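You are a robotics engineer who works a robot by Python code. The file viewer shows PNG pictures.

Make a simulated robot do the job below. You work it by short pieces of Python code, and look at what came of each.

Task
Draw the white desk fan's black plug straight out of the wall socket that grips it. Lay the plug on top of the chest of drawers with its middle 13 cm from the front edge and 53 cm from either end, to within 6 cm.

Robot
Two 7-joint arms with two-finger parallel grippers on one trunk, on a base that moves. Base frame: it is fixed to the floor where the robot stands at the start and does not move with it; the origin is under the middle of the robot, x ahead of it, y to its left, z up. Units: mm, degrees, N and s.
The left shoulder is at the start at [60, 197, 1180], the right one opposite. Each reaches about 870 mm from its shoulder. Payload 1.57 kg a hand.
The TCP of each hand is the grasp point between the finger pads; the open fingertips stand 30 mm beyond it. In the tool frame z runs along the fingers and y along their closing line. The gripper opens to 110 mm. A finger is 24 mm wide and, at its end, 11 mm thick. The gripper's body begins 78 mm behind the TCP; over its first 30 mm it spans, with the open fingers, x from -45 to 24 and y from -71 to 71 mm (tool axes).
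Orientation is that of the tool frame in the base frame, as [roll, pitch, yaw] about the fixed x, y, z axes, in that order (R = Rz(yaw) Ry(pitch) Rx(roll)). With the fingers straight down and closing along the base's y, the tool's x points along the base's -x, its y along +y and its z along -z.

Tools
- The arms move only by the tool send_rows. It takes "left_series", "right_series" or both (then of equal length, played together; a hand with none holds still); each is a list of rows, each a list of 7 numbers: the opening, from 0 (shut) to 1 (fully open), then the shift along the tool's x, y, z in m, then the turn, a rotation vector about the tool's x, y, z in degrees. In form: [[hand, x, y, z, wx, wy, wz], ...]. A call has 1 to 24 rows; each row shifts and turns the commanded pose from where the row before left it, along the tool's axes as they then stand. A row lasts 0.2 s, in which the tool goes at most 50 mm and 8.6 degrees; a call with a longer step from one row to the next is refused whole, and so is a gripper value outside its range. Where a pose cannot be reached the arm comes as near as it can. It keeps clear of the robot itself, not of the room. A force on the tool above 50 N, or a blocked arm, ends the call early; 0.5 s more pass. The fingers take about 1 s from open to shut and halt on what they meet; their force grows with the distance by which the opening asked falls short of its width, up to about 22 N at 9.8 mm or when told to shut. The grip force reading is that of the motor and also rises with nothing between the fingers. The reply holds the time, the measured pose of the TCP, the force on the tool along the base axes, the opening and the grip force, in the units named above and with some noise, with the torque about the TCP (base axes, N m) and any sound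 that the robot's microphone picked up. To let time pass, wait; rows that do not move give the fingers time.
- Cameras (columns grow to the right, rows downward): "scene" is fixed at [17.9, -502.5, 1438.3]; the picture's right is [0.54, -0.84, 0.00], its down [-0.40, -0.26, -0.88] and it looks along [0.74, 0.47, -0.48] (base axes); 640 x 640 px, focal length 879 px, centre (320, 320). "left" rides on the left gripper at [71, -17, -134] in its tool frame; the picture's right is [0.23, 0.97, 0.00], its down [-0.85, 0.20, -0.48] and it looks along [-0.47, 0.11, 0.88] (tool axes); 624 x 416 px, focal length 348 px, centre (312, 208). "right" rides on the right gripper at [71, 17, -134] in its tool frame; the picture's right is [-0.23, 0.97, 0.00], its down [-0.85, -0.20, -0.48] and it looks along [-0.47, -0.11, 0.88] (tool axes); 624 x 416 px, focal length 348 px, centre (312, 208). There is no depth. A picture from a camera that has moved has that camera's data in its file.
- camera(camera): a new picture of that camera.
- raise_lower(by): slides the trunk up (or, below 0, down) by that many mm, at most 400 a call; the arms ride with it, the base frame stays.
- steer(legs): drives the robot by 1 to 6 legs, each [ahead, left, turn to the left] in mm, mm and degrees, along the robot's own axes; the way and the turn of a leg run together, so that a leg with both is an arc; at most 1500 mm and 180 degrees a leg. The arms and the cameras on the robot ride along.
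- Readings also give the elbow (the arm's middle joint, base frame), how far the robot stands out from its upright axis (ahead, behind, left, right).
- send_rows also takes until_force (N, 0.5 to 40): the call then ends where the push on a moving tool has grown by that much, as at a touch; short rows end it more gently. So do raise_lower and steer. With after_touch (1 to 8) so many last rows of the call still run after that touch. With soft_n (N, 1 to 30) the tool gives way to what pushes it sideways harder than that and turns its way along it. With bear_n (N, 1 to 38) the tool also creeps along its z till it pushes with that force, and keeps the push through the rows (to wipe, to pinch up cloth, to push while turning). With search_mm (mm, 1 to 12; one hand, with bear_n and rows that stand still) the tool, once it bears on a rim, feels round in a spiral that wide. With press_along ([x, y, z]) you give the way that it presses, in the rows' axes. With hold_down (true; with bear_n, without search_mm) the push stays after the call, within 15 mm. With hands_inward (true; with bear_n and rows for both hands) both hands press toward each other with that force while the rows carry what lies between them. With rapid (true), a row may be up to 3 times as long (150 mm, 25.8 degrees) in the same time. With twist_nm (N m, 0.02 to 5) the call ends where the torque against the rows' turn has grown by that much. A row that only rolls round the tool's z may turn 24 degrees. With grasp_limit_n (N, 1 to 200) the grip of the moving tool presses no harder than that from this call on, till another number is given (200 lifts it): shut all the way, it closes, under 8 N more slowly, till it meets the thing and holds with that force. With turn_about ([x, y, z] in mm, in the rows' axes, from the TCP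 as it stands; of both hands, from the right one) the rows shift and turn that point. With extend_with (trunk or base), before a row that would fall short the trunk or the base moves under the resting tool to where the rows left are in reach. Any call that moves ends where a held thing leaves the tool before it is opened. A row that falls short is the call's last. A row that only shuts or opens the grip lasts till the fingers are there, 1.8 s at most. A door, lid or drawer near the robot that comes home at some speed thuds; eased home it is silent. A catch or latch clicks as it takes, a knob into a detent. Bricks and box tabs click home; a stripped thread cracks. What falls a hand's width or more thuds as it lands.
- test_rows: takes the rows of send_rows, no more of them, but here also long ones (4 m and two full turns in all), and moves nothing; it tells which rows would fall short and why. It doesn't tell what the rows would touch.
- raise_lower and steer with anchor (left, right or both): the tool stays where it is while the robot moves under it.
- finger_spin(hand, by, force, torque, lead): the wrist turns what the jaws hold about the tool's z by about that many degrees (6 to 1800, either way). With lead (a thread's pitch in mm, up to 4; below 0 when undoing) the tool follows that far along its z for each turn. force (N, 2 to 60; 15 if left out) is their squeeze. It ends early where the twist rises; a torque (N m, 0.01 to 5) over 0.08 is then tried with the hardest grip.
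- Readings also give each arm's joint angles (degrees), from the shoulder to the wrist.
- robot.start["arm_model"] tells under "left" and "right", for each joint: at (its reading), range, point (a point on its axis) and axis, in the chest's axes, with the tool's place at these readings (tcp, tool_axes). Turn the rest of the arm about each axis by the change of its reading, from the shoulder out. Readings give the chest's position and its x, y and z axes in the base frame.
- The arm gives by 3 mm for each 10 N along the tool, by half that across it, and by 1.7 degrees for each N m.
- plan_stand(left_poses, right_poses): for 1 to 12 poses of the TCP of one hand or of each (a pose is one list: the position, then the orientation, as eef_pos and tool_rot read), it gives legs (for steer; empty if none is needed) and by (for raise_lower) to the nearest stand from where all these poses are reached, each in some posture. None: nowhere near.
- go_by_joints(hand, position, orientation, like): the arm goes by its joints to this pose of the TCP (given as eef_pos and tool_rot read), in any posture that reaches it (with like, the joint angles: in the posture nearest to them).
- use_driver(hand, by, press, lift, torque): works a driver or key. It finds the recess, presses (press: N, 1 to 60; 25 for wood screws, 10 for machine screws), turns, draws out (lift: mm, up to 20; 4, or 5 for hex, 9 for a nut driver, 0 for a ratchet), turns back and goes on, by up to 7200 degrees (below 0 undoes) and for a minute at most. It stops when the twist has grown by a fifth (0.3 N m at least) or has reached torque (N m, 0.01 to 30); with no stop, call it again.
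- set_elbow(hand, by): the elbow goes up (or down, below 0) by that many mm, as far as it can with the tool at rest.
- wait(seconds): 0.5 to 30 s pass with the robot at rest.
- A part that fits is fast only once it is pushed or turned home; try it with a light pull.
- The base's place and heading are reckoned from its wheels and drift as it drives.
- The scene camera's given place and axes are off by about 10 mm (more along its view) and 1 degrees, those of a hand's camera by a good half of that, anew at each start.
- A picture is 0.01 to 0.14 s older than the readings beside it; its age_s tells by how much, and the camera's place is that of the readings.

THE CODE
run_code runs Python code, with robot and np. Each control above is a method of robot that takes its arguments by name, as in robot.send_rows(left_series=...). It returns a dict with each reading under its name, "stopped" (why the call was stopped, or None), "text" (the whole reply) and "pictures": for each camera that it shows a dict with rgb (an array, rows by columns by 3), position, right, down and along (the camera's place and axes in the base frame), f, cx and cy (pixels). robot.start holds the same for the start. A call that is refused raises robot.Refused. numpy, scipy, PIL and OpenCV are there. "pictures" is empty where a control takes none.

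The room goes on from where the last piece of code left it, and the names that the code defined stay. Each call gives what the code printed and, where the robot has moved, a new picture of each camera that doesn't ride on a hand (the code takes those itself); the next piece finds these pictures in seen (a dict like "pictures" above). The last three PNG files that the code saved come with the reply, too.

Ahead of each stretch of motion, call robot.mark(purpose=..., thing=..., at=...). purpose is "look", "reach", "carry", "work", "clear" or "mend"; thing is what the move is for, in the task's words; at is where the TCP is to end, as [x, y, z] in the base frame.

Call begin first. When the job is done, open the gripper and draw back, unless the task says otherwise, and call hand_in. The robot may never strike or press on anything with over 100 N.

Request:
begin()

```text
The code runs in /workdir/runs/start0.
t: 0.0
left_eef_pos: [518.2, 23.0, 1130.4]
left_tool_rot: [180.0, -0.1, -180.0]
left_force: [0.2, -0.2, -0.4]
left_wrist_torque: [-0.01, 0.0, -0.02]
left_opening: 110.0
left_grip_force: 0.1
left_joint angles: [-20.2, 29.2, 0.7, 78.2, -0.4, 72.6, 20.9]
left_elbow: [230.5, 132.5, 1433.0]
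right_eef_pos: [321.2, -315.7, 1122.0]
right_tool_rot: [179.9, -0.1, -180.0]
right_force: [1.1, 0.0, 0.2]
right_wrist_torque: [-0.01, -0.01, -0.01]
right_opening: 110.1
right_grip_force: 0.1
right_joint angles: [8.9, -6.8, -14.4, 126.8, -1.9, 59.8, -22.3]
right_elbow: [58.3, -205.0, 1489.5]
trunk travel left (down, up): [-675.0, 315.0]
robot x, y, heading: [-0.2, 1.5, -0.0]
stands out: [566.0, 290.0, 282.0, 387.0]
chest position: [1.2, -1.0, 1179.1]
chest axes: [[1.0, 0.0, -0.0018], [0.0, 1.0, 0.0009], [0.0018, -0.0009, 1.0]]
at 0 s; pictures: scene
```

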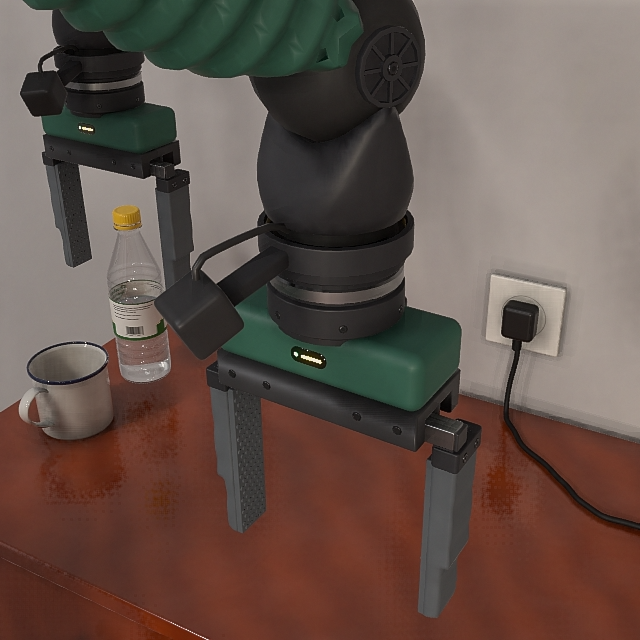

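```python
from PIL import Image
import json
print(robot.start.keys())
P={}
for c in ['left','right','scene']:
    r=robot.camera(camera=c)
    p=r['pictures'][c]; P[c]=p
    print(c,{k:v for k,v in p.items() if k!='rgb'})
    Image.fromarray(p['rgb']).resize((p['rgb'].shape[1]*2,p['rgb'].shape[0]*2),Image.LANCZOS).save(c+'.png')
print(robot.start['arm_model'])
```

```text
dict_keys(['stopped', 'text', 't', 'left_eef_pos', 'left_tool_rot', 'left_force', 'left_wrist_torque', 'left_opening', 'left_grip_force', 'left_joint angles', 'left_elbow', 'right_eef_pos', 'right_tool_rot', 'right_force', 'right_wrist_torque', 'right_opening', 'right_grip_force', 'right_joint angles', 'right_elbow', 'trunk travel left (down, up)', 'robot x, y, heading', 'stands out', 'chest position', 'chest axes', 'pictures', 'arm_model'])
left {'position': array([ 447.6,    5.2, 1263.9]), 'right': array([-2.267e-01,  9.739e-01,  6.000e-04]), 'down': array([0.8559, 0.199 , 0.4774]), 'along': array([ 0.4649,  0.1087, -0.8786]), 'f': 348.0, 'cx': 312.0, 'cy': 208.0, 'age_s': 0.098}
right {'position': array([ 252.1, -300.7, 1257.4]), 'right': array([0.2266, 0.9739, 0.0016]), 'down': array([ 0.8558, -0.1999,  0.4772]), 'along': array([ 0.4651, -0.1067, -0.8788]), 'f': 348.0, 'cx': 312.0, 'cy': 208.0, 'age_s': 0.085}
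scene {'position': array([  17.9, -502.5, 1438.3]), 'right': array([ 0.5368, -0.8437,  0.    ]), 'down': array([-0.4011, -0.2552, -0.8798]), 'along': array([ 0.7423,  0.4723, -0.4754]), 'f': 879.2, 'cx': 320.0, 'cy': 320.0, 'age_s': 0.101}
{'left': {'at': [-20.17, 29.19, 0.75, 78.2, -0.4, 72.57, 20.94], 'range': [[-129.0, 129.0], [-18.0, 155.0], [-147.0, 147.0], [2.0, 147.0], [-164.0, 164.0], [-115.0, 115.0], [-172.0, 172.0]], 'point': [[58.1, 198.2, -99.1], [57.9, 198.3, 0.9], [100.5, 182.7, 82.3], [228.6, 135.1, 255.1], [326.8, 97.8, 259.6], [514.4, 26.0, 197.1], [514.6, 25.9, 127.1]], 'axis': [[-0.0018, 0.0009, 1.0], [0.3449, 0.9386, -0.0003], [-0.4563, 0.1674, -0.8739], [0.3555, 0.9346, -0.0066], [-0.8918, 0.3413, 0.297], [0.3575, 0.9339, 0.0], [-0.0025, 0.001, 1.0]], 'slides': [False, False, False, False, False, False, False], 'tcp': [515.1, 25.8, -45.9], 'tool_axes': [[-1.0, 0.0, -0.0025], [0.0, 1.0, -0.001], [0.0025, -0.001, -1.0]]}, 'right': {'at': [8.92, -6.81, -14.43, 126.77, -1.94, 59.8, -22.27], 'range': [[-129.0, 129.0], [-18.0, 155.0], [-147.0, 147.0], [2.0, 147.0], [-164.0, 164.0], [-115.0, 115.0], [-172.0, 172.0]], 'point': [[58.1, -196.2, -98.8], [57.9, -196.1, 1.2], [46.9, -194.3, 93.8], [53.3, -204.1, 313.8], [148.6, -244.5, 294.9], [317.1, -313.5, 189.5], [317.3, -313.6, 119.5]], 'axis': [[0.0018, -0.0009, -1.0], [0.155, 0.9879, -0.0006], [-0.1189, 0.0193, 0.9927], [0.3945, 0.9184, 0.0294], [0.801, -0.3281, -0.5007], [0.379, 0.9254, 0.0], [0.0024, -0.0009, -1.0]], 'slides': [False, False, False, False, False, False, False], 'tcp': [317.7, -313.7, -53.5], 'tool_axes': [[-1.0, 0.0, -0.0024], [0.0, 1.0, -0.0009], [0.0024, -0.0009, -1.0]]}}
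at 0 s; pictures: left.png, right.png, scene.png
```

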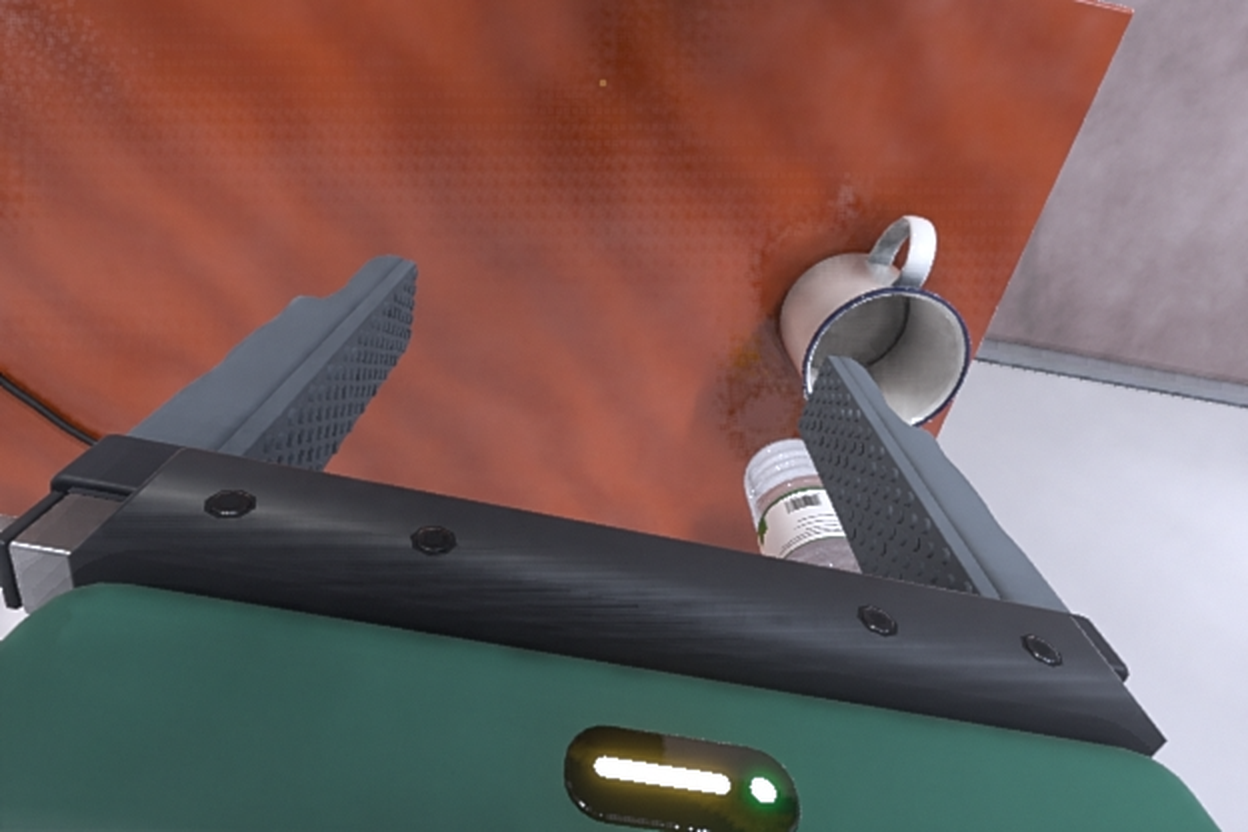

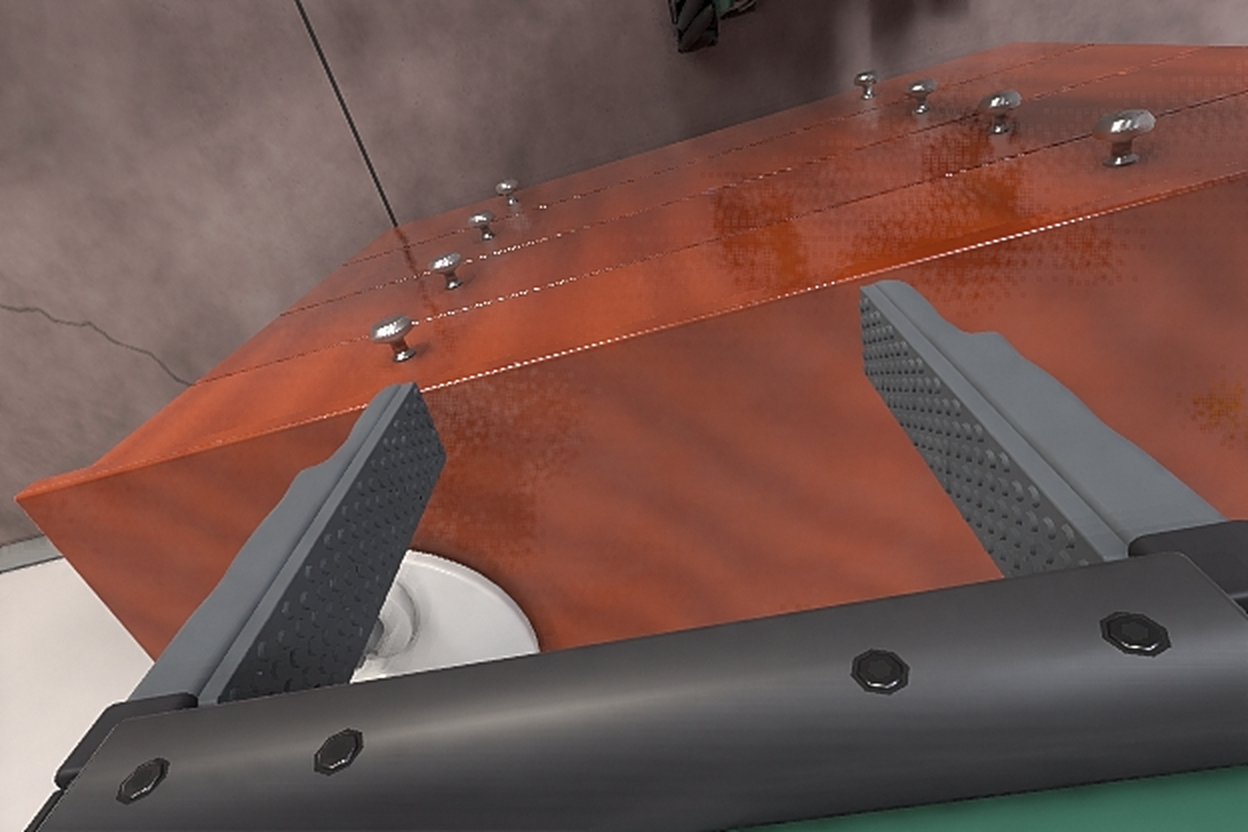

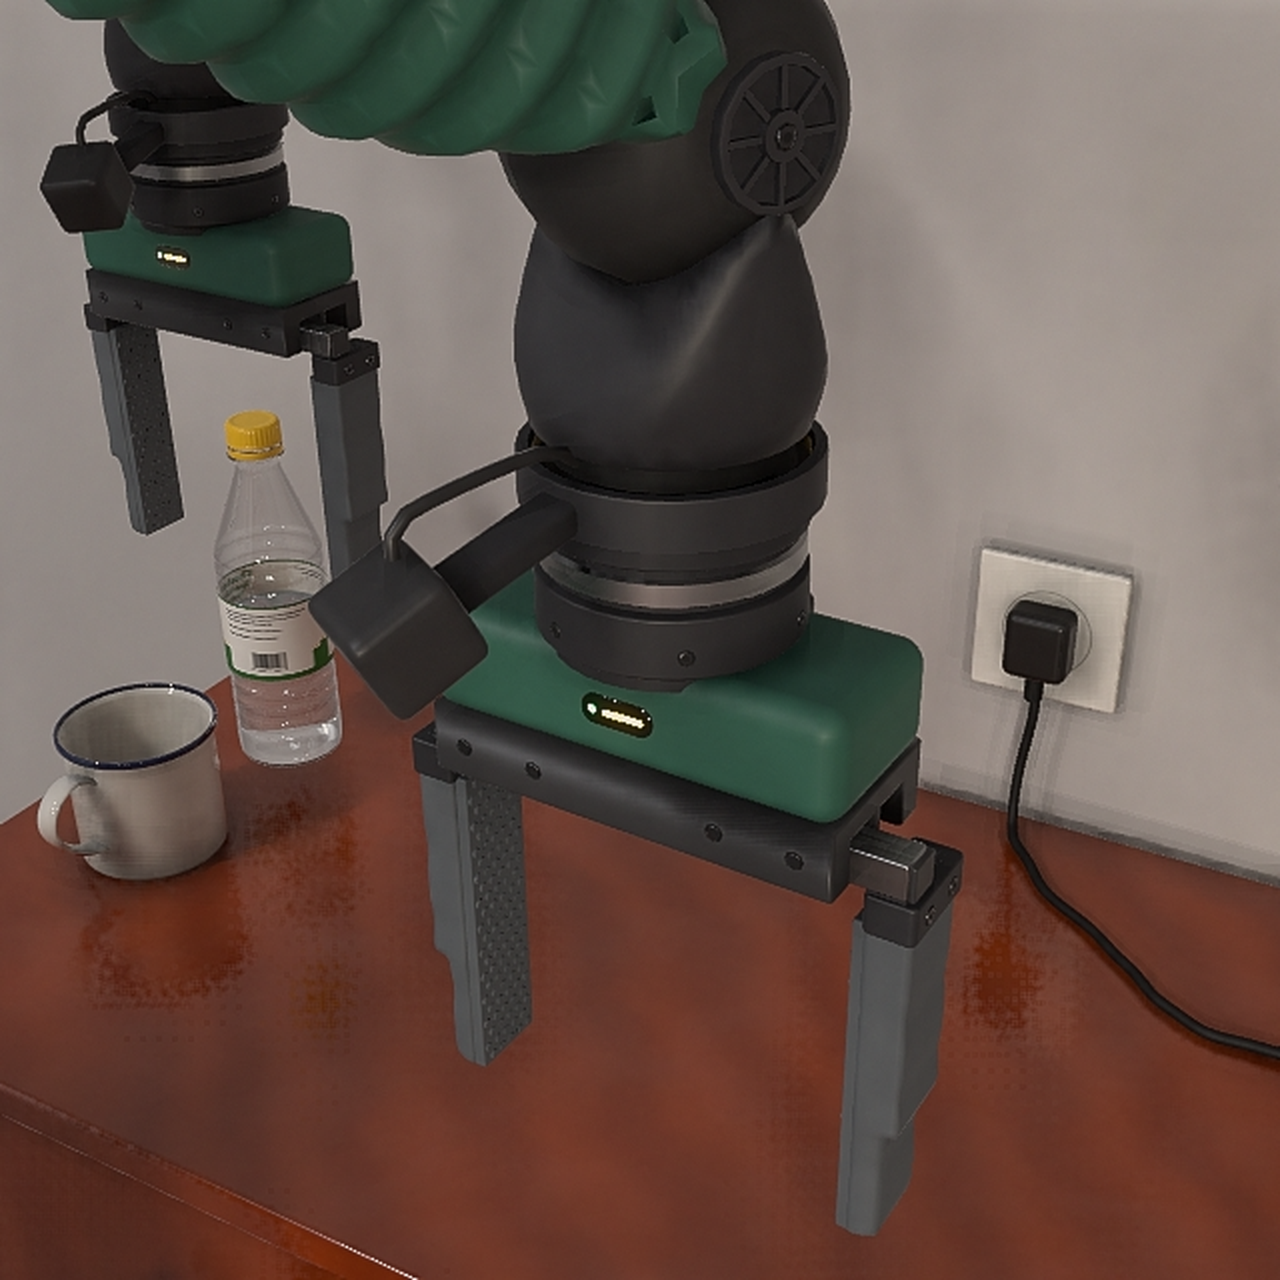

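```python
def ray(p,u,v):
    d=np.array(p['along'])+np.array(p['right'])*(u-p['cx'])/p['f']+np.array(p['down'])*(v-p['cy'])/p['f']
    return np.array(p['position'],float),d/np.linalg.norm(d)
def tri(*rs):
    A=np.zeros((3,3));b=np.zeros(3)
    for o,d in rs:
        M=np.eye(3)-np.outer(d,d);A+=M;b+=M@o
    x=np.linalg.solve(A,b)
    return x,[round(float(np.linalg.norm(np.cross(x-o,d))),1) for o,d in rs]
def onp(p,u,v,ax,val):
    o,d=ray(p,u,v);return o+d*(val-o[ax])/d[ax]
def proj(p,X):
    d=np.array(X,float)-p['position'];z=d@p['along']
    return np.array([p['cx']+p['f']*(d@p['right'])/z,p['cy']+p['f']*(d@p['down'])/z])
np.set_printoptions(precision=1,suppress=True)
S,L,R=P['scene'],P['left'],P['right']
print('mug rim',tri(ray(S,68.5,362.5),ray(L,444,178.5)))
print('bottle barcode',tri(ray(S,134,330.5),ray(L,401,250.5)))
for z in [860,880,900,920,940,960]:
    print(z)
    print(' front edge scene',onp(S,0,542,2,z),onp(S,228,639,2,z))
    print(' front edge right',onp(R,8.5,249,2,z),onp(R,300,175,2,z),onp(R,623,87,2,z))
    print(' right end',onp(R,77,329,2,z))
    print(' left corner',onp(L,566,6,2,z),onp(L,470,218,2,z),'scene left end',onp(S,0,412,2,z),onp(S,115,339,2,z))
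    print(' back',onp(S,462,394,2,z),onp(S,639,442,2,z))
def crop(p,box,s,name):
    im=Image.fromarray(p['rgb']).crop(box);im.resize((im.width*s,im.height*s),Image.BICUBIC).save(name)
crop(S,(460,250,600,410),7,'c1.png')
crop(S,(0,500,260,640),5,'c2.png')
```

```text
mug rim (array([554.1, 161.6, 949.2]), [2.3, 2.3])
bottle barcode (array([646. , 151.7, 947.9]), [1.5, 1.5])
860
 front edge scene [387.4  90.2 860. ] [ 411.3 -161.9  860. ]
 front edge right [ 429.7 -773.2  860. ] [ 413.9 -352.9  860. ] [393.1  16.7 860. ]
 right end [ 591.4 -764.8  860. ]
 left corner [378.6 251.3 860. ] [628.2 265.2 860. ] scene left end [532.5 264.5 860. ] [729.6 273.6 860. ]
 back [ 854.9 -171.4  860. ] [ 871.  -375.9  860. ]
880
 front edge scene [374.6  69.7 880. ] [ 397.7 -173.7  880. ]
 front edge right [ 420.8 -749.4  880. ] [ 405.7 -350.2  880. ] [386.    0.7 880. ]
 right end [ 574.4 -741.5  880. ]
 left corner [382.  239.1 880. ] [619.2 252.3 880. ] scene left end [514.7 238.  880. ] [705.  246.7 880. ]
 back [ 825.9 -182.9  880. ] [ 841.5 -380.3  880. ]
900
 front edge scene [361.8  49.2 900. ] [ 384.1 -185.5  900. ]
 front edge right [ 411.9 -725.6  900. ] [ 397.6 -347.6  900. ] [378.9 -15.3 900. ]
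 right end [ 557.3 -718.1  900. ]
 left corner [385.4 227.  900. ] [610.3 239.5 900. ] scene left end [496.9 211.5 900. ] [680.4 219.9 900. ]
 back [ 797.  -194.3  900. ] [ 812.  -384.7  900. ]
920
 front edge scene [349.   28.7 920. ] [ 370.5 -197.2  920. ]
 front edge right [ 402.9 -701.8  920. ] [ 389.4 -345.   920. ] [371.8 -31.3 920. ]
 right end [ 540.2 -694.8  920. ]
 left corner [388.8 214.8 920. ] [601.4 226.6 920. ] scene left end [479.1 185.  920. ] [655.8 193.1 920. ]
 back [ 768.1 -205.8  920. ] [ 782.5 -389.1  920. ]
940
 front edge scene [336.2   8.2 940. ] [ 356.9 -209.   940. ]
 front edge right [ 394.  -678.1  940. ] [ 381.3 -342.4  940. ] [364.7 -47.2 940. ]
 right end [ 523.1 -671.4  940. ]
 left corner [392.3 202.6 940. ] [592.4 213.7 940. ] scene left end [461.3 158.4 940. ] [631.2 166.2 940. ]
 back [ 739.1 -217.2  940. ] [ 753.  -393.4  940. ]
960
 front edge scene [323.5 -12.3 960. ] [ 343.3 -220.8  960. ]
 front edge right [ 385.  -654.3  960. ] [ 373.1 -339.7  960. ] [357.6 -63.2 960. ]
 right end [ 506. -648.  960.]
 left corner [395.7 190.4 960. ] [583.5 200.8 960. ] scene left end [443.5 131.9 960. ] [606.5 139.4 960. ]
 back [ 710.2 -228.7  960. ] [ 723.5 -397.8  960. ]
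at 0 s; pictures: c1.png, c2.png
```

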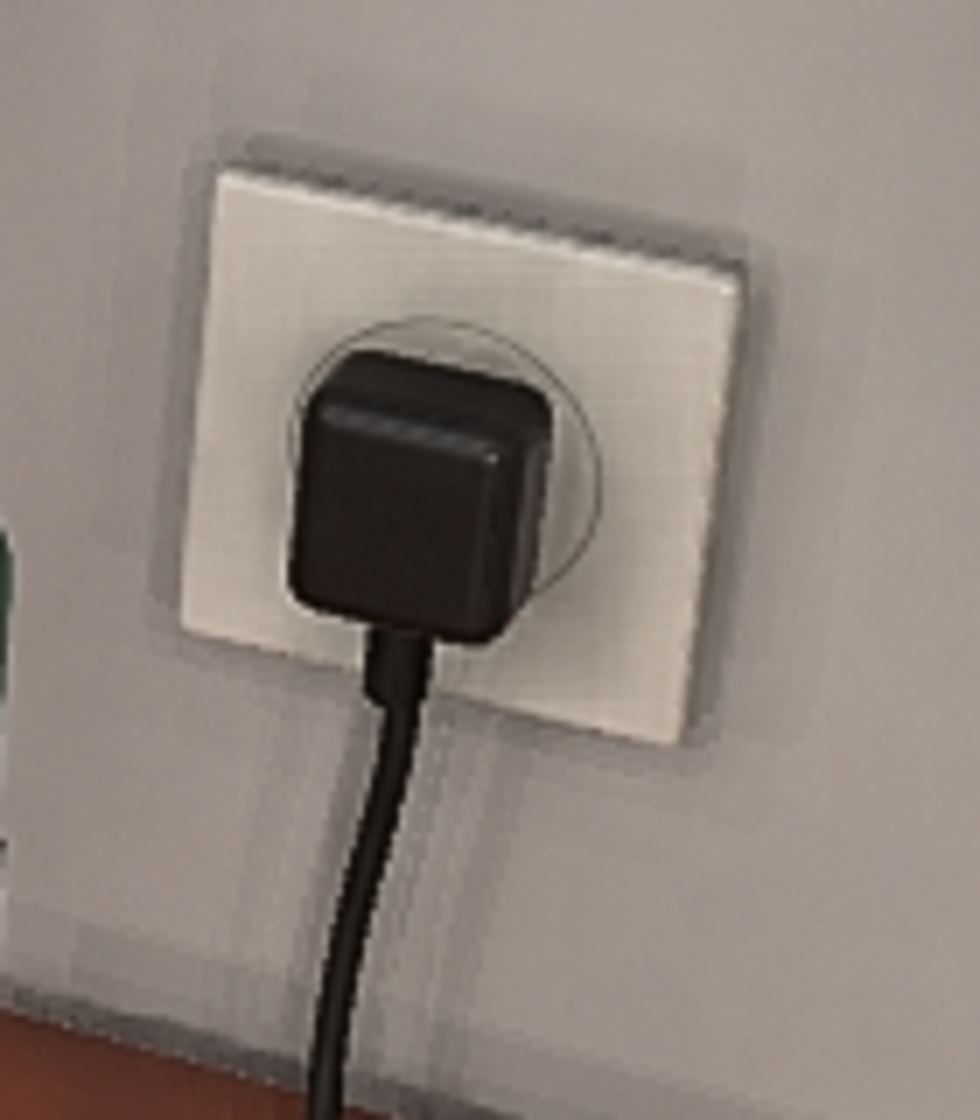

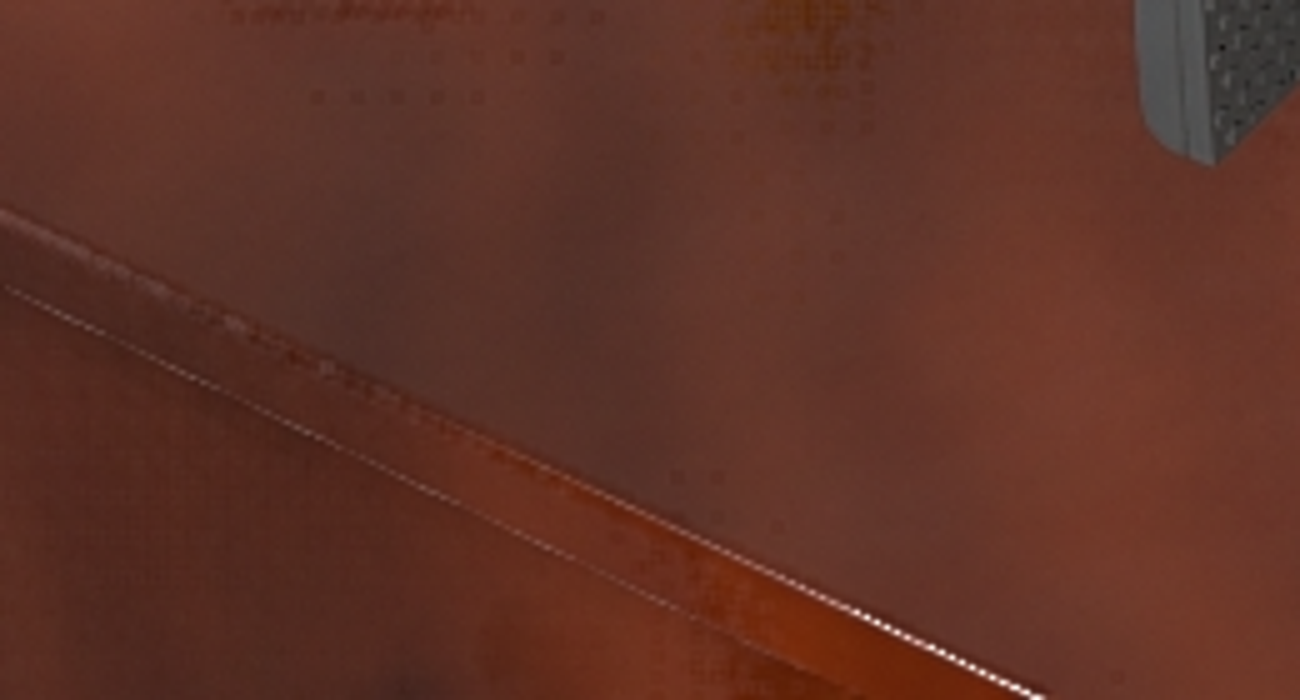

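```python
from scipy.spatial.transform import Rotation as Ro, Slerp
def Rrpy(a): return Ro.from_euler('xyz',a,degrees=True)
def Rt(pitch,yaw): return Ro.from_euler('z',yaw,degrees=True)*Ro.from_euler('y',-(90-pitch),degrees=True)*Ro.from_matrix(np.diag([-1.,1,-1]))
def pose(r): return np.array(r['right_eef_pos'],float),Rrpy(r['right_tool_rot'])
def rows_from(p0,R0,ps,Rs,os):
    rows=[];p,Rr=p0,R0
    for q,Q,o in zip(ps,Rs,os):
        d=Rr.inv().apply(q-p)/1000;w=(Rr.inv()*Q).as_rotvec(degrees=True)
        rows.append([float(o)]+[float(x) for x in d]+[float(x) for x in w]);p,Rr=q,Q
    return rows
def ease(n):
    t=np.arange(1,n+1)/n;return 0.5*t+0.5*(1-np.cos(np.pi*t))/2
def line(p0,R0,p1,R1,o0,o1,n):
    s=ease(n);sl=Slerp([0,1],Ro.concatenate([R0,R1]))
    return rows_from(p0,R0,[p0+(p1-p0)*x for x in s],[sl(min(x,1)) for x in s],[o0+(o1-o0)*x for x in s])
def show(r):
    print({k:r[k] for k in r if k.startswith('right') or k in('t','stopped','chest position')})
print('fan base',onp(R,270,325,2,860),onp(R,205,275,2,860),onp(R,185,315,2,880))
for x in (850,870,890): print(onp(S,524.3,316.4,0,x))
p0,R0=pose(robot.start)
Rg=Rt(30,3)
pre=np.array([715,-240,1045.])
rows=line(p0,R0,pre,Rg,1,0.65,12)
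rows2=line(pre,Rg,np.array([850,-230,980.]),Rg,.65,.65,5)
print(robot.test_rows(right_series=rows+rows2)['text'])
```

```text
fan base [ 653.3 -461.9  860. ] [ 534.8 -525.1  860. ] [ 584.6 -570.4  880. ]
[ 850.  -236.9  986.4]
[ 870.  -230.5  975.5]
[ 890.  -224.1  964.6]
every row is in reach
at 0 s; pictures: scene
```

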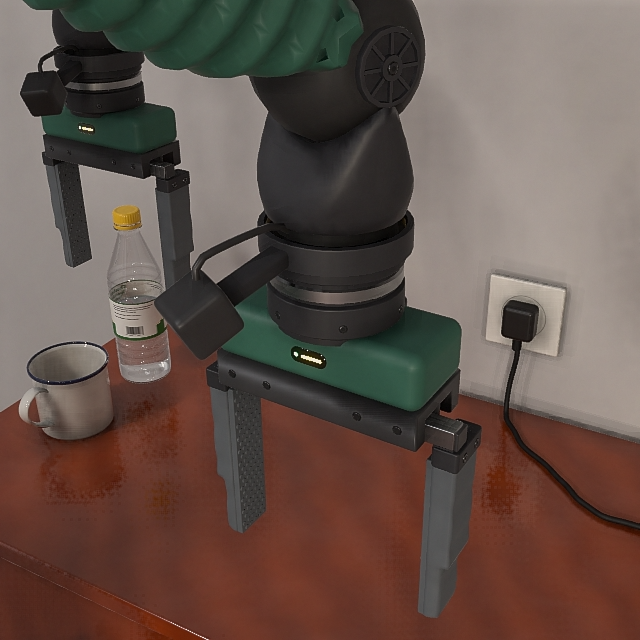

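```python
robot.mark(purpose='reach',thing="the desk fan's black plug",at=pre.tolist())
r=robot.send_rows(right_series=rows);show(r)
R1=robot.camera(camera='right')['pictures']['right']
print({k:v for k,v in R1.items() if k!='rgb'})
crop(R1,(0,0,624,416),2,'r1.png')
```

```text
{'stopped': None, 't': 3.9, 'right_eef_pos': [714.0, -237.7, 1048.3], 'right_tool_rot': [-179.4, 60.1, -176.6], 'right_force': [-0.2, -1.0, 0.8], 'right_wrist_torque': [0.01, 0.01, 0.01], 'right_opening': 71.5, 'right_grip_force': 0.1, 'right_joint angles': [43.7, 53.3, 51.1, 102.4, 26.5, -25.6, -62.9], 'right_elbow': [267.9, -357.0, 1349.0], "right joints allow a turn about the tool's z of": [260.0, -230.0], 'chest position': [2.9, -1.2, 1178.6]}
{'position': array([ 563.4, -230.3, 1052.6]), 'right': array([0.1, 1. , 0.2]), 'down': array([ 0. , -0.2,  1. ]), 'along': array([ 1. , -0.1, -0. ]), 'f': 348.0, 'cx': 312.0, 'cy': 208.0, 'age_s': 0.103}
at 4 s; pictures: scene, r1.png
```

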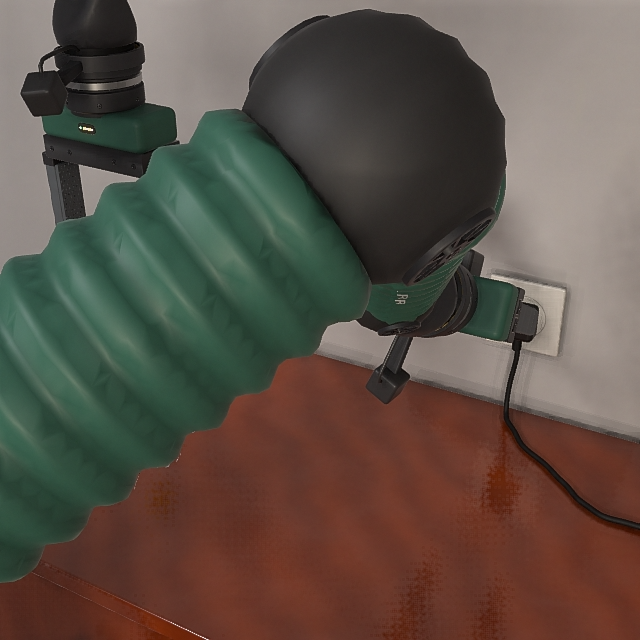

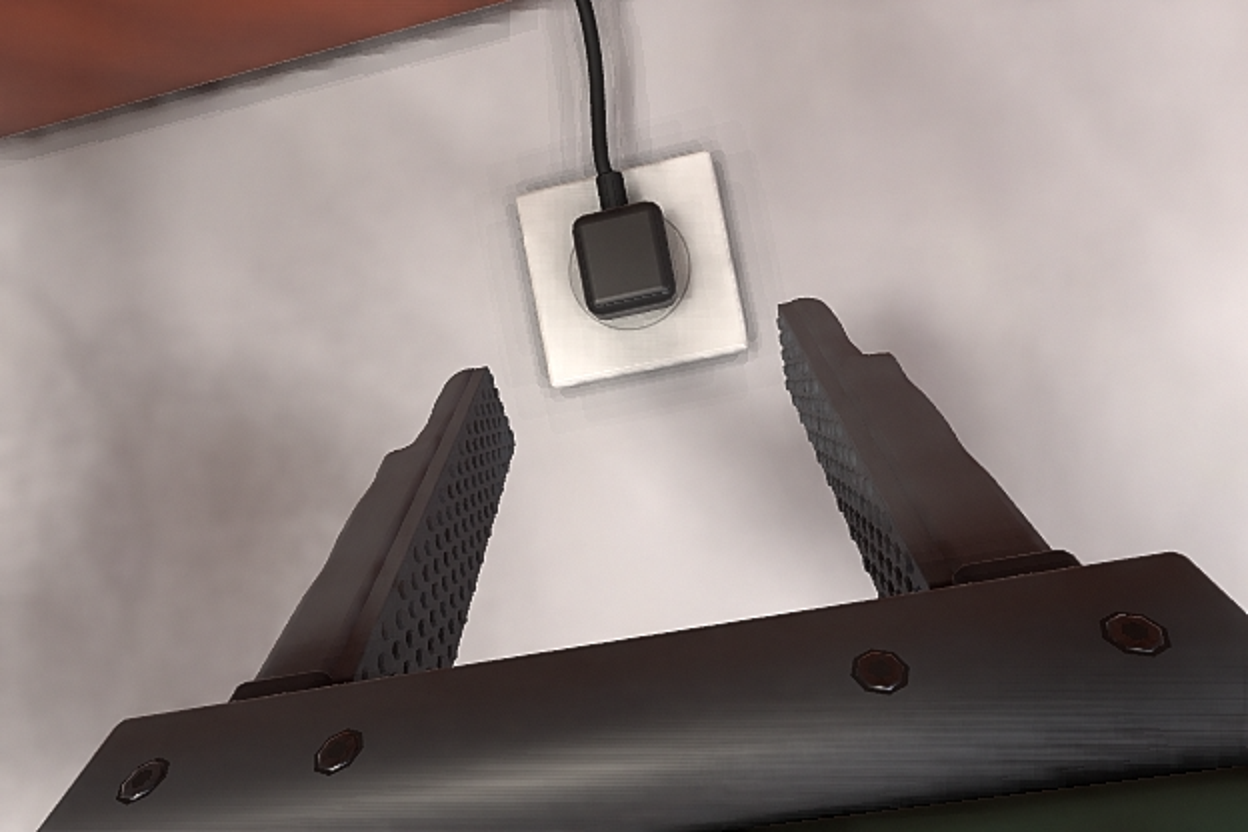

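```python
np.set_printoptions(precision=2,suppress=True)
sc={'TL':(491.4,274.6),'TR':(566,290.4),'BR':(557.1,356.4),'BL':(485.9,339.7)}
hc={'TL':(373.5,173.5),'TR':(276.5,194),'BR':(258.5,99),'BL':(354.5,76)}
for k in sc: print(k,tri(ray(S,*sc[k]),ray(R1,*hc[k])))
print('relief end',tri(ray(S,460+397/7,250+703/7),ray(R1,304.5,86.5)))
print('plug face',tri(ray(S,460+395/7,250+522/7),ray(R1,311,126)))
crop(R1,(245,60,390,210),7,'c1.png')
crop(R1,(220,130,430,250),6,'c2.png')
pc,Rc=pose(r)
for sy in(-1,1):
    for sx in(12,-12):
        print(sx,sy,proj(R1,pc+Rc.apply([sx,sy*r['right_opening']/2,30])))
for z in (845,855,865): print(onp(R1,0,69,2,z),onp(R1,255,1,2,z),onp(S,462,394,2,z),onp(S,639,442,2,z))
```

```text
TL (array([ 854.13, -192.32, 1024.34]), [0.9, 0.9])
TR (array([ 858.39, -275.2 , 1024.98]), [0.3, 0.3])
BR (array([ 863.65, -275.18,  940.22]), [0.8, 0.8])
BL (array([ 864.95, -190.01,  936.55]), [0.9, 0.9])
relief end (array([ 848.46, -233.61,  943.18]), [0.0, 0.0])
plug face (array([ 837.3 , -233.91,  980.29]), [0.9, 0.9])
12 -1 [240.34 174.12]
-12 -1 [254.79 214.41]
12 1 [381.52 142.93]
-12 1 [387.77 186.91]
[ 887.7  -528.86  845.  ] [ 875.78 -263.35  845.  ] [ 876.6  -162.84  845.  ] [ 893.14 -372.65  845.  ]
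[ 872.08 -514.48  855.  ] [ 860.73 -261.76  855.  ] [ 862.13 -168.57  855.  ] [ 878.39 -374.84  855.  ]
[ 856.46 -500.09  865.  ] [ 845.69 -260.17  865.  ] [ 847.66 -174.29  865.  ] [ 863.63 -377.02  865.  ]
at 4 s; pictures: c1.png, c2.png
```

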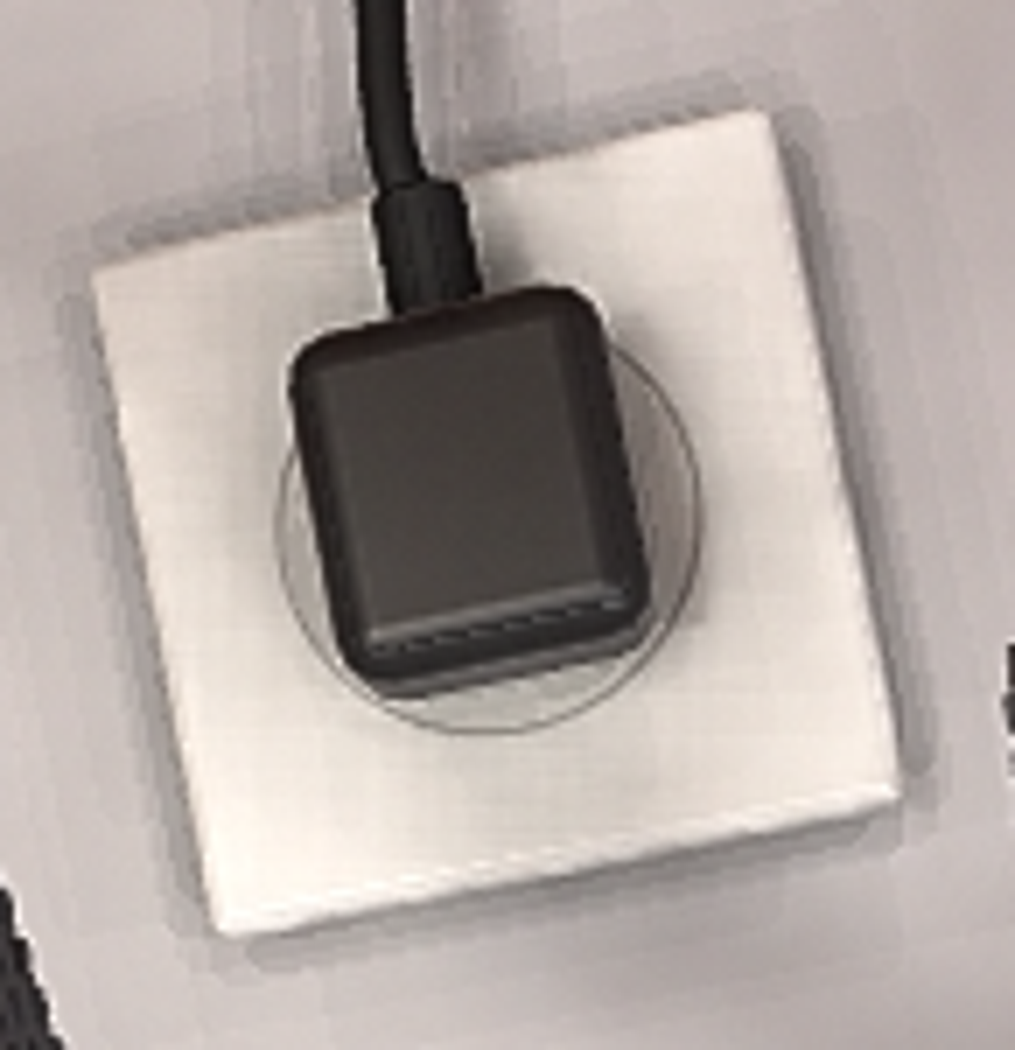

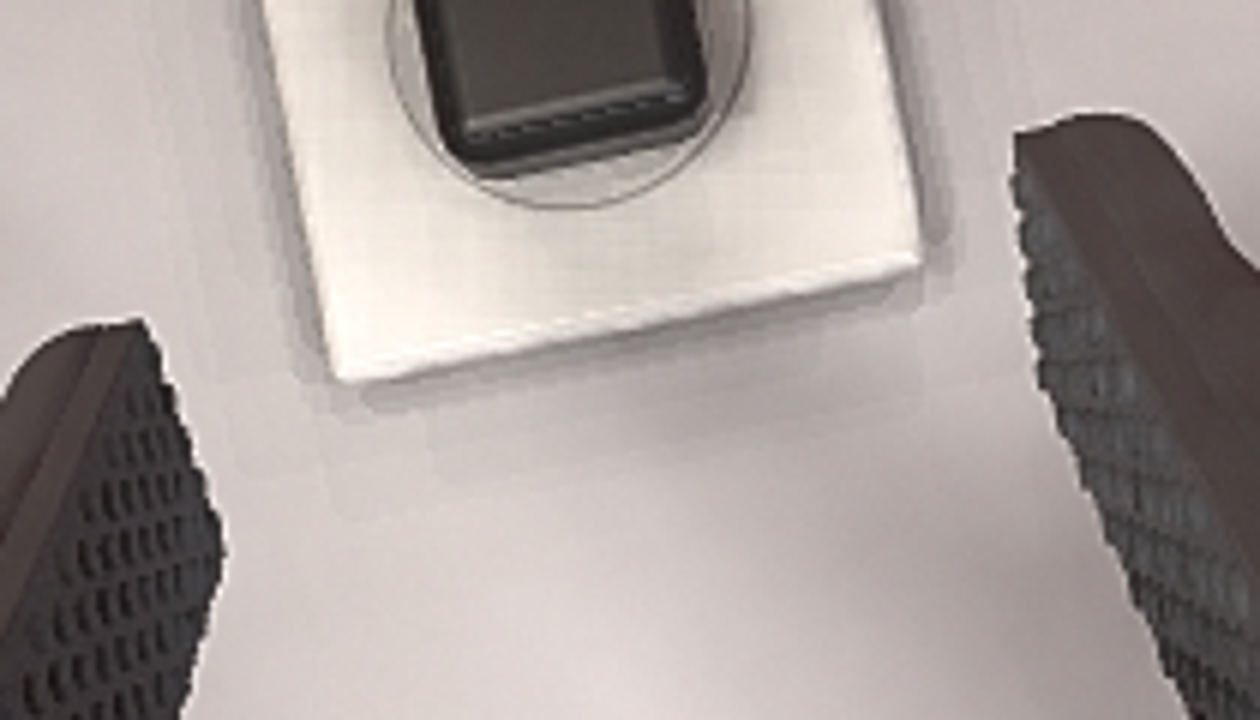

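```python
pc,Rc=pose(r)
r_1=r
p2=np.array([786,-239.5,1007.])
robot.mark(purpose='reach',thing="the desk fan's black plug",at=p2.tolist())
r=robot.send_rows(right_series=line(pc,Rc,p2,Rg,0.65,0.55,5));show(r)
r_2=r
R2=robot.camera(camera='right')['pictures']['right']
print({k:v for k,v in R2.items() if k!='rgb'})
crop(R2,(0,0,624,416),2,'r1.png')
crop(R2,(220,50,420,250),6,'c1.png')
```

```text
{'stopped': None, 't': 5.5, 'right_eef_pos': [785.0, -239.3, 1005.6], 'right_tool_rot': [-180.0, 59.8, -176.9], 'right_force': [-0.2, 0.3, -0.6], 'right_wrist_torque': [0.0, -0.01, 0.01], 'right_opening': 60.1, 'right_grip_force': 0.0, 'right_joint angles': [32.8, 64.7, 44.1, 80.8, 30.4, -18.4, -69.2], 'right_elbow': [318.5, -332.3, 1284.8], "right joints allow a turn about the tool's z of": [240.0, -250.0], 'chest position': [3.4, -2.8, 1179.0]}
{'position': array([ 633.9, -232.2, 1012. ]), 'right': array([0.06, 0.98, 0.2 ]), 'down': array([ 0.03, -0.2 ,  0.98]), 'along': array([ 1.  , -0.05, -0.04]), 'f': 348.0, 'cx': 312.0, 'cy': 208.0, 'age_s': 0.103}
at 5 s; pictures: scene, r1.png, c1.png
```

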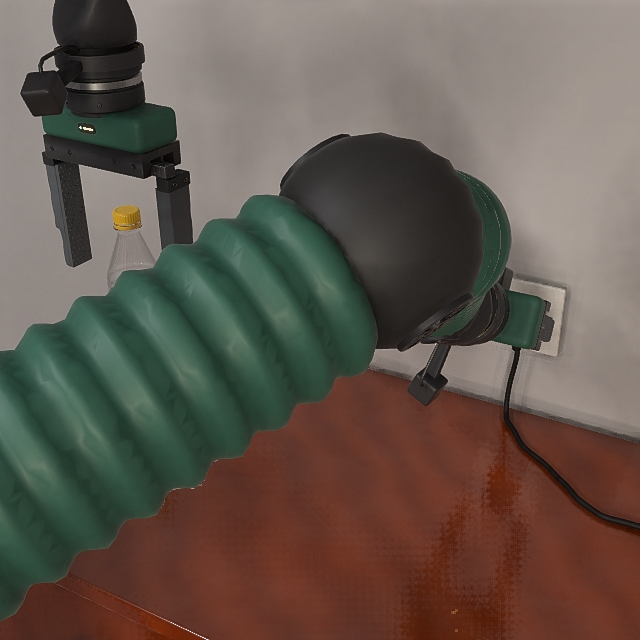

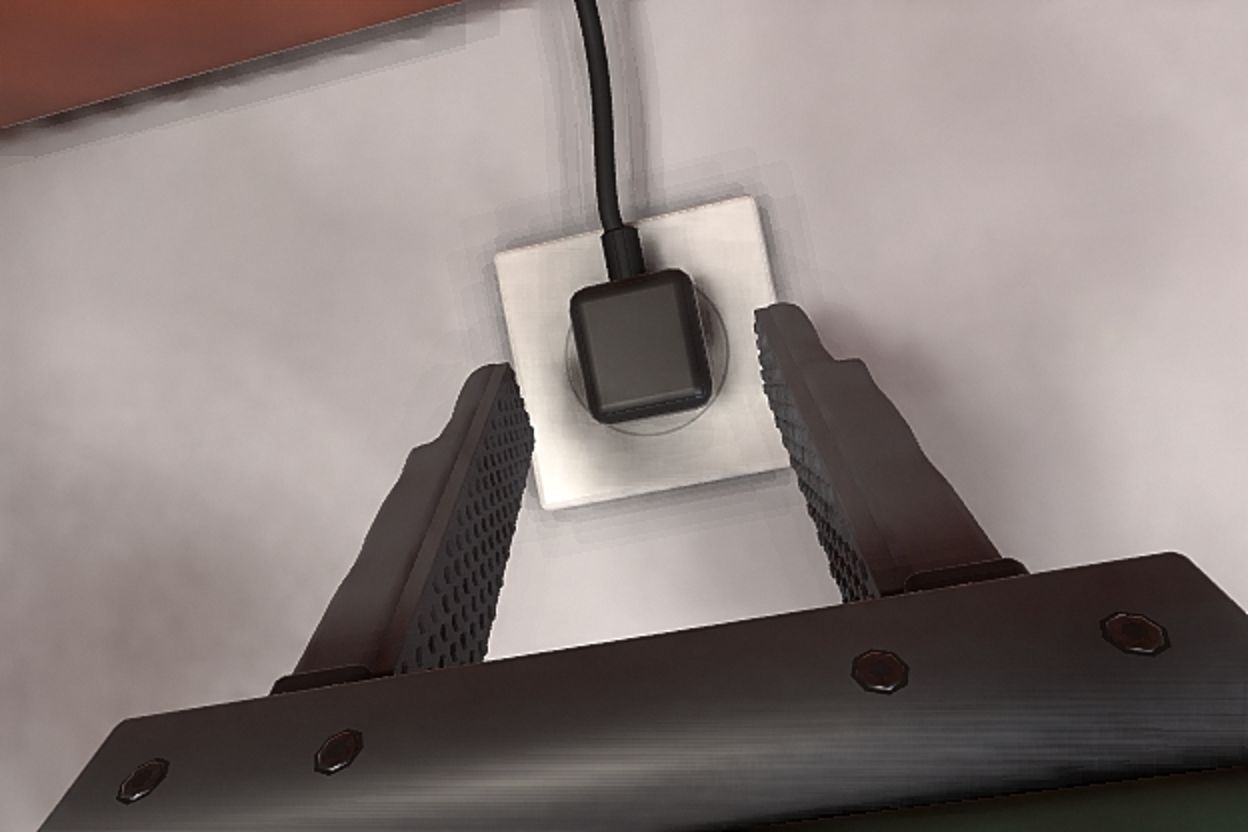

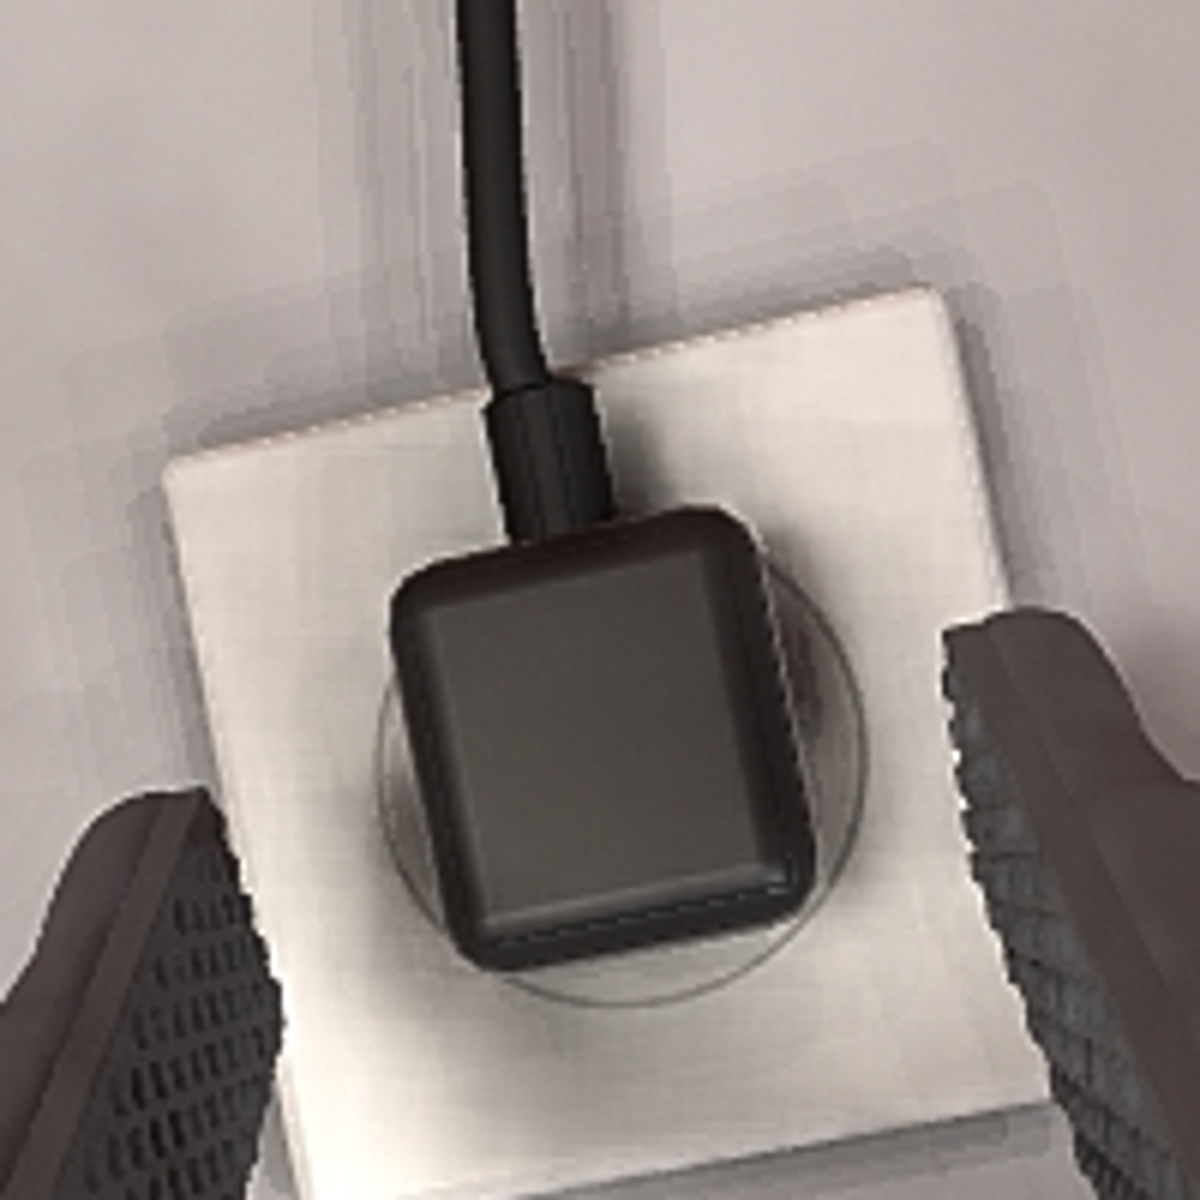

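```python
from scipy.optimize import least_squares
def adj(p,x,Rtool=None):
    dR=Ro.from_rotvec(x[3:6],degrees=True);t=np.array(x[:3])
    if Rtool is not None: dR=Rtool*dR*Rtool.inv();t=Rtool.apply(t)
    q=dict(p);q['position']=p['position']+t
    for k in('right','down','along'):q[k]=dR.apply(p[k])
    return q
pa=[pose(robot.start),pose(r_1),pose(r_2)]
ops=[110.1,71.5,60.1]
c2=lambda u,v:(220+u/6,50+v/6)
c1=lambda u,v:(245+u/7,60+v/7)
cs=lambda u,v:(460+u/7,250+v/7)
tips=[{(12,-1):(207.5,191),(-12,-1):(223,229),(12,1):(430.5,143.5)},
      {(12,-1):(243.8,183.3),(-12,-1):(257.5,221.5),(12,1):(389.2,152)},
      {(12,-1):c2(207,787),(-12,-1):c2(285,1020),(12,1):c2(944,632)}]
plate={'S':{(1,1):cs(219,170),(-1,1):cs(742,283),(-1,-1):cs(680,747),(1,-1):cs(180,628)},
 1:{(1,1):c1(902,797),(-1,1):c1(220,941),(-1,-1):c1(90,272),(1,-1):c1(768,107)},
 2:{(-1,1):(272,255.5),(-1,-1):c2(162,463),(1,-1):c2(938,281)}}
face={'S':cs(395,522),1:c1(468,478),2:c2(597,737)}
ring={'S':cs(446,468),1:c1(488,523),2:c2(622,765)}
Lp=pose({'right_eef_pos':robot.start['left_eef_pos'],'right_tool_rot':robot.start['left_tool_rot']})
def cams(x): return {'S':adj(S,x[6:12]),0:adj(R,x[:6],pa[0][1]),1:adj(R1,np.r_[x[:3],x[3:6]+x[20:23]],pa[1][1]),2:adj(R2,np.r_[x[:3],x[3:6]+x[23:26]],pa[2][1])}
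def res(x):
    C=cams(x);e=[]
    for i in range(3):
        cc=adj([R,R1,R2][i],x[:6],pa[i][1])
        for (sx,sy),uv in tips[i].items():
            e+=list((proj(cc,pa[i][0]+pa[i][1].apply([sx,sy*(ops[i]/2+x[26]),30]))-uv)/1.0)
    c=x[12:15];Y=Ro.from_euler('z',x[15],degrees=True)
    for k in plate:
        for (sy,sz),uv in plate[k].items():
            e+=list((proj(C[k],c+Y.apply([0,sy*x[16]/2,sz*x[17]/2]))-uv)/0.5)
        e+=list((proj(C[k],c+Y.apply([-x[18],0,x[19]]))-face[k])/0.7)
    # scene view of the right fingertips and the left ones at the start
    for (pp,RR),obs in((pa[0],{(12,1):(243,533),(-12,1):(266,514)}),(Lp,{(12,1):(73.5,267),(-12,1):(92,259)})):
        for (sx,sy),uv in obs.items(): e+=list((proj(C['S'],pp+RR.apply([sx,sy*55,30]))-uv)/3)
    e+=list(x[:3]/4)+list(x[3:6]/0.5)+list(x[6:9]/8)+list(x[9:12]/0.8)+list(x[20:26]/0.1)+[(x[15]-3)/1.0,x[26]/0.5]
    return np.array(e)
x0=np.zeros(27);x0[12:20]=[860,-235,978,3,85,85,24,0]
f=least_squares(res,x0);X=f.x
sd=np.sqrt(np.diag(np.linalg.inv(f.jac.T@f.jac)))
print('hand',X[:6],'scene',X[6:12]);print('plate',X[12:20],sd[12:20]);print(f.fun)
C=cams(X)
xf=X[12]-X[18]+3
print('plug extent',[onp(C[2],*c2(u,v),0,xf) for u,v in((415,770),(790,695),(560,533),(645,948))])
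print('relief',onp(C[2],*c2(540,385),0,xf+8))
for z in (845,850,855,860): print(z,onp(C[2],0,64,2,z),onp(C[2],230,1,2,z),onp(C[1],0,69,2,z),onp(C[1],255,1,2,z),onp(C['S'],462,394,2,z),onp(C['S'],639,442,2,z))
for z in (845,850,855,860): print(z,onp(C[0],8.5,249,2,z),onp(C[0],300,175,2,z),onp(C[0],623,87,2,z),onp(C['S'],0,542,2,z),onp(C['S'],208,639,2,z),onp(L,566,6,2,z))
```

```text
hand [ 5.35 -1.6   4.48  0.1  -0.18 -0.06] scene [-3.25 -1.27 -3.85  0.6   0.33 -0.16]
plate [ 846.53 -235.04  980.37    3.09   81.37   81.29   24.94    0.22] [2.53 0.48 0.63 0.43 0.64 0.64 1.85 0.56]
[-0.09 -3.09  0.6  -2.21 -2.08 -3.41 -0.    2.36  0.64  4.03  0.85  2.19
 -0.26 -0.24  0.42  1.1  -0.06 -0.83  0.52  0.57 -0.42 -0.68 -0.67  0.03
  0.09 -0.53  0.84  0.95  1.22  0.83 -0.46 -0.02 -0.16 -0.73 -0.17  0.13
 -0.71  0.68 -0.35 -0.74  0.19 -0.01  0.09  0.24  0.23 -0.05 -0.31  1.
  0.24 -0.71 -0.34 -0.11 -0.11 -0.54  1.34 -0.4   1.12  0.2  -0.36 -0.12
 -0.41 -0.16 -0.48  0.75  0.42 -0.2   0.2  -0.77  0.22 -0.4   0.57  0.23
  0.09  1.68]
plug extent [array([ 824.59, -253.42,  979.8 ]), array([ 824.59, -218.64,  980.  ]), array([ 824.59, -236.17,  961.19]), array([ 824.59, -236.  ,  999.9 ])]
relief [ 832.59 -235.37  945.01]
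845 [ 877.41 -455.07  845.  ] [ 868.33 -274.5   845.  ] [ 881.65 -523.98  845.  ] [ 869.78 -264.8   845.  ] [ 863.29 -163.29  845.  ] [ 875.77 -371.79  845.  ]
850 [ 869.84 -448.16  850.  ] [ 861.05 -273.23  850.  ] [ 873.75 -516.71  850.  ] [ 862.18 -263.98  850.  ] [ 856.09 -166.18  850.  ] [ 868.46 -372.9   850.  ]
855 [ 862.28 -441.25  855.  ] [ 853.77 -271.96  855.  ] [ 865.86 -509.43  855.  ] [ 854.58 -263.16  855.  ] [ 848.89 -169.07  855.  ] [ 861.16 -374.02  855.  ]
860 [ 854.71 -434.33  860.  ] [ 846.49 -270.69  860.  ] [ 857.96 -502.15  860.  ] [ 846.98 -262.34  860.  ] [ 841.69 -171.96  860.  ] [ 853.85 -375.14  860.  ]
845 [ 431.51 -789.53  845.  ] [ 414.37 -356.49  845.  ] [392.33  22.8  845.  ] [392.17 109.85 845.  ] [ 405.22 -136.32  845.  ] [376.03 260.48 845.  ]
850 [ 429.24 -783.56  850.  ] [ 412.31 -355.82  850.  ] [390.55  18.81 850.  ] [388.97 104.64 850.  ] [ 401.9  -139.44  850.  ] [376.88 257.43 850.  ]
855 [ 426.98 -777.58  855.  ] [ 410.26 -355.16  855.  ] [388.77  14.83 855.  ] [385.77  99.44 855.  ] [ 398.59 -142.55  855.  ] [377.74 254.38 855.  ]
860 [ 424.71 -771.61  860.  ] [ 408.2  -354.49  860.  ] [386.98  10.84 860.  ] [382.57  94.23 860.  ] [ 395.28 -145.67  860.  ] [378.59 251.34 860.  ]
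at 5 s; pictures: none, as the robot has not moved
```

```python
pc,Rc=pose(r)
pg=np.array([814,-236.9,990.])
robot.mark(purpose='reach',thing="the desk fan's black plug",at=pg.tolist())
r=robot.send_rows(right_series=line(pc,Rc,pg,Rg,0.55,0.44,6),until_force=3);print(r['text'])
r_3=r
R3=robot.camera(camera='right')['pictures']['right']
crop(R3,(0,0,624,416),2,'r1.png')
crop(R3,(220,80,420,280),6,'c1.png')
```

```text
t: 7.6
left_eef_pos: [518.2, 22.8, 1130.4]
left_tool_rot: [179.9, -0.1, -180.0]
left_force: [0.4, 0.2, 0.0]
left_wrist_torque: [0.01, 0.03, 0.02]
left_opening: 110.0
left_grip_force: 0.2
left_joint angles: [-20.3, 28.9, 0.7, 78.4, -0.4, 72.7, 21.0]
left_elbow: [227.5, 136.0, 1433.2]
right_eef_pos: [815.7, -237.7, 990.1]
right_tool_rot: [-180.0, 60.0, -176.8]
right_force: [0.2, -0.3, -0.4]
right_wrist_torque: [0.01, 0.02, 0.0]
right_opening: 48.9
right_grip_force: 0.2
right_joint angles: [26.9, 68.9, 39.5, 69.9, 33.3, -13.9, -70.4]
right_elbow: [338.7, -311.4, 1267.3]
right joints allow a turn about the tool's z of: [250.0, -260.0]
trunk travel left (down, up): [-675.0, 315.0]
robot x, y, heading: [-0.2, 1.5, -0.0]
stands out: [850.0, 289.0, 282.0, 388.0]
chest position: [3.6, -2.8, 1179.0]
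chest axes: [[1.0, 0.0, -0.003], [0.0, 1.0, 0.0011], [0.003, -0.0011, 1.0]]
at 8 s; pictures: scene, r1.png, c1.png
```

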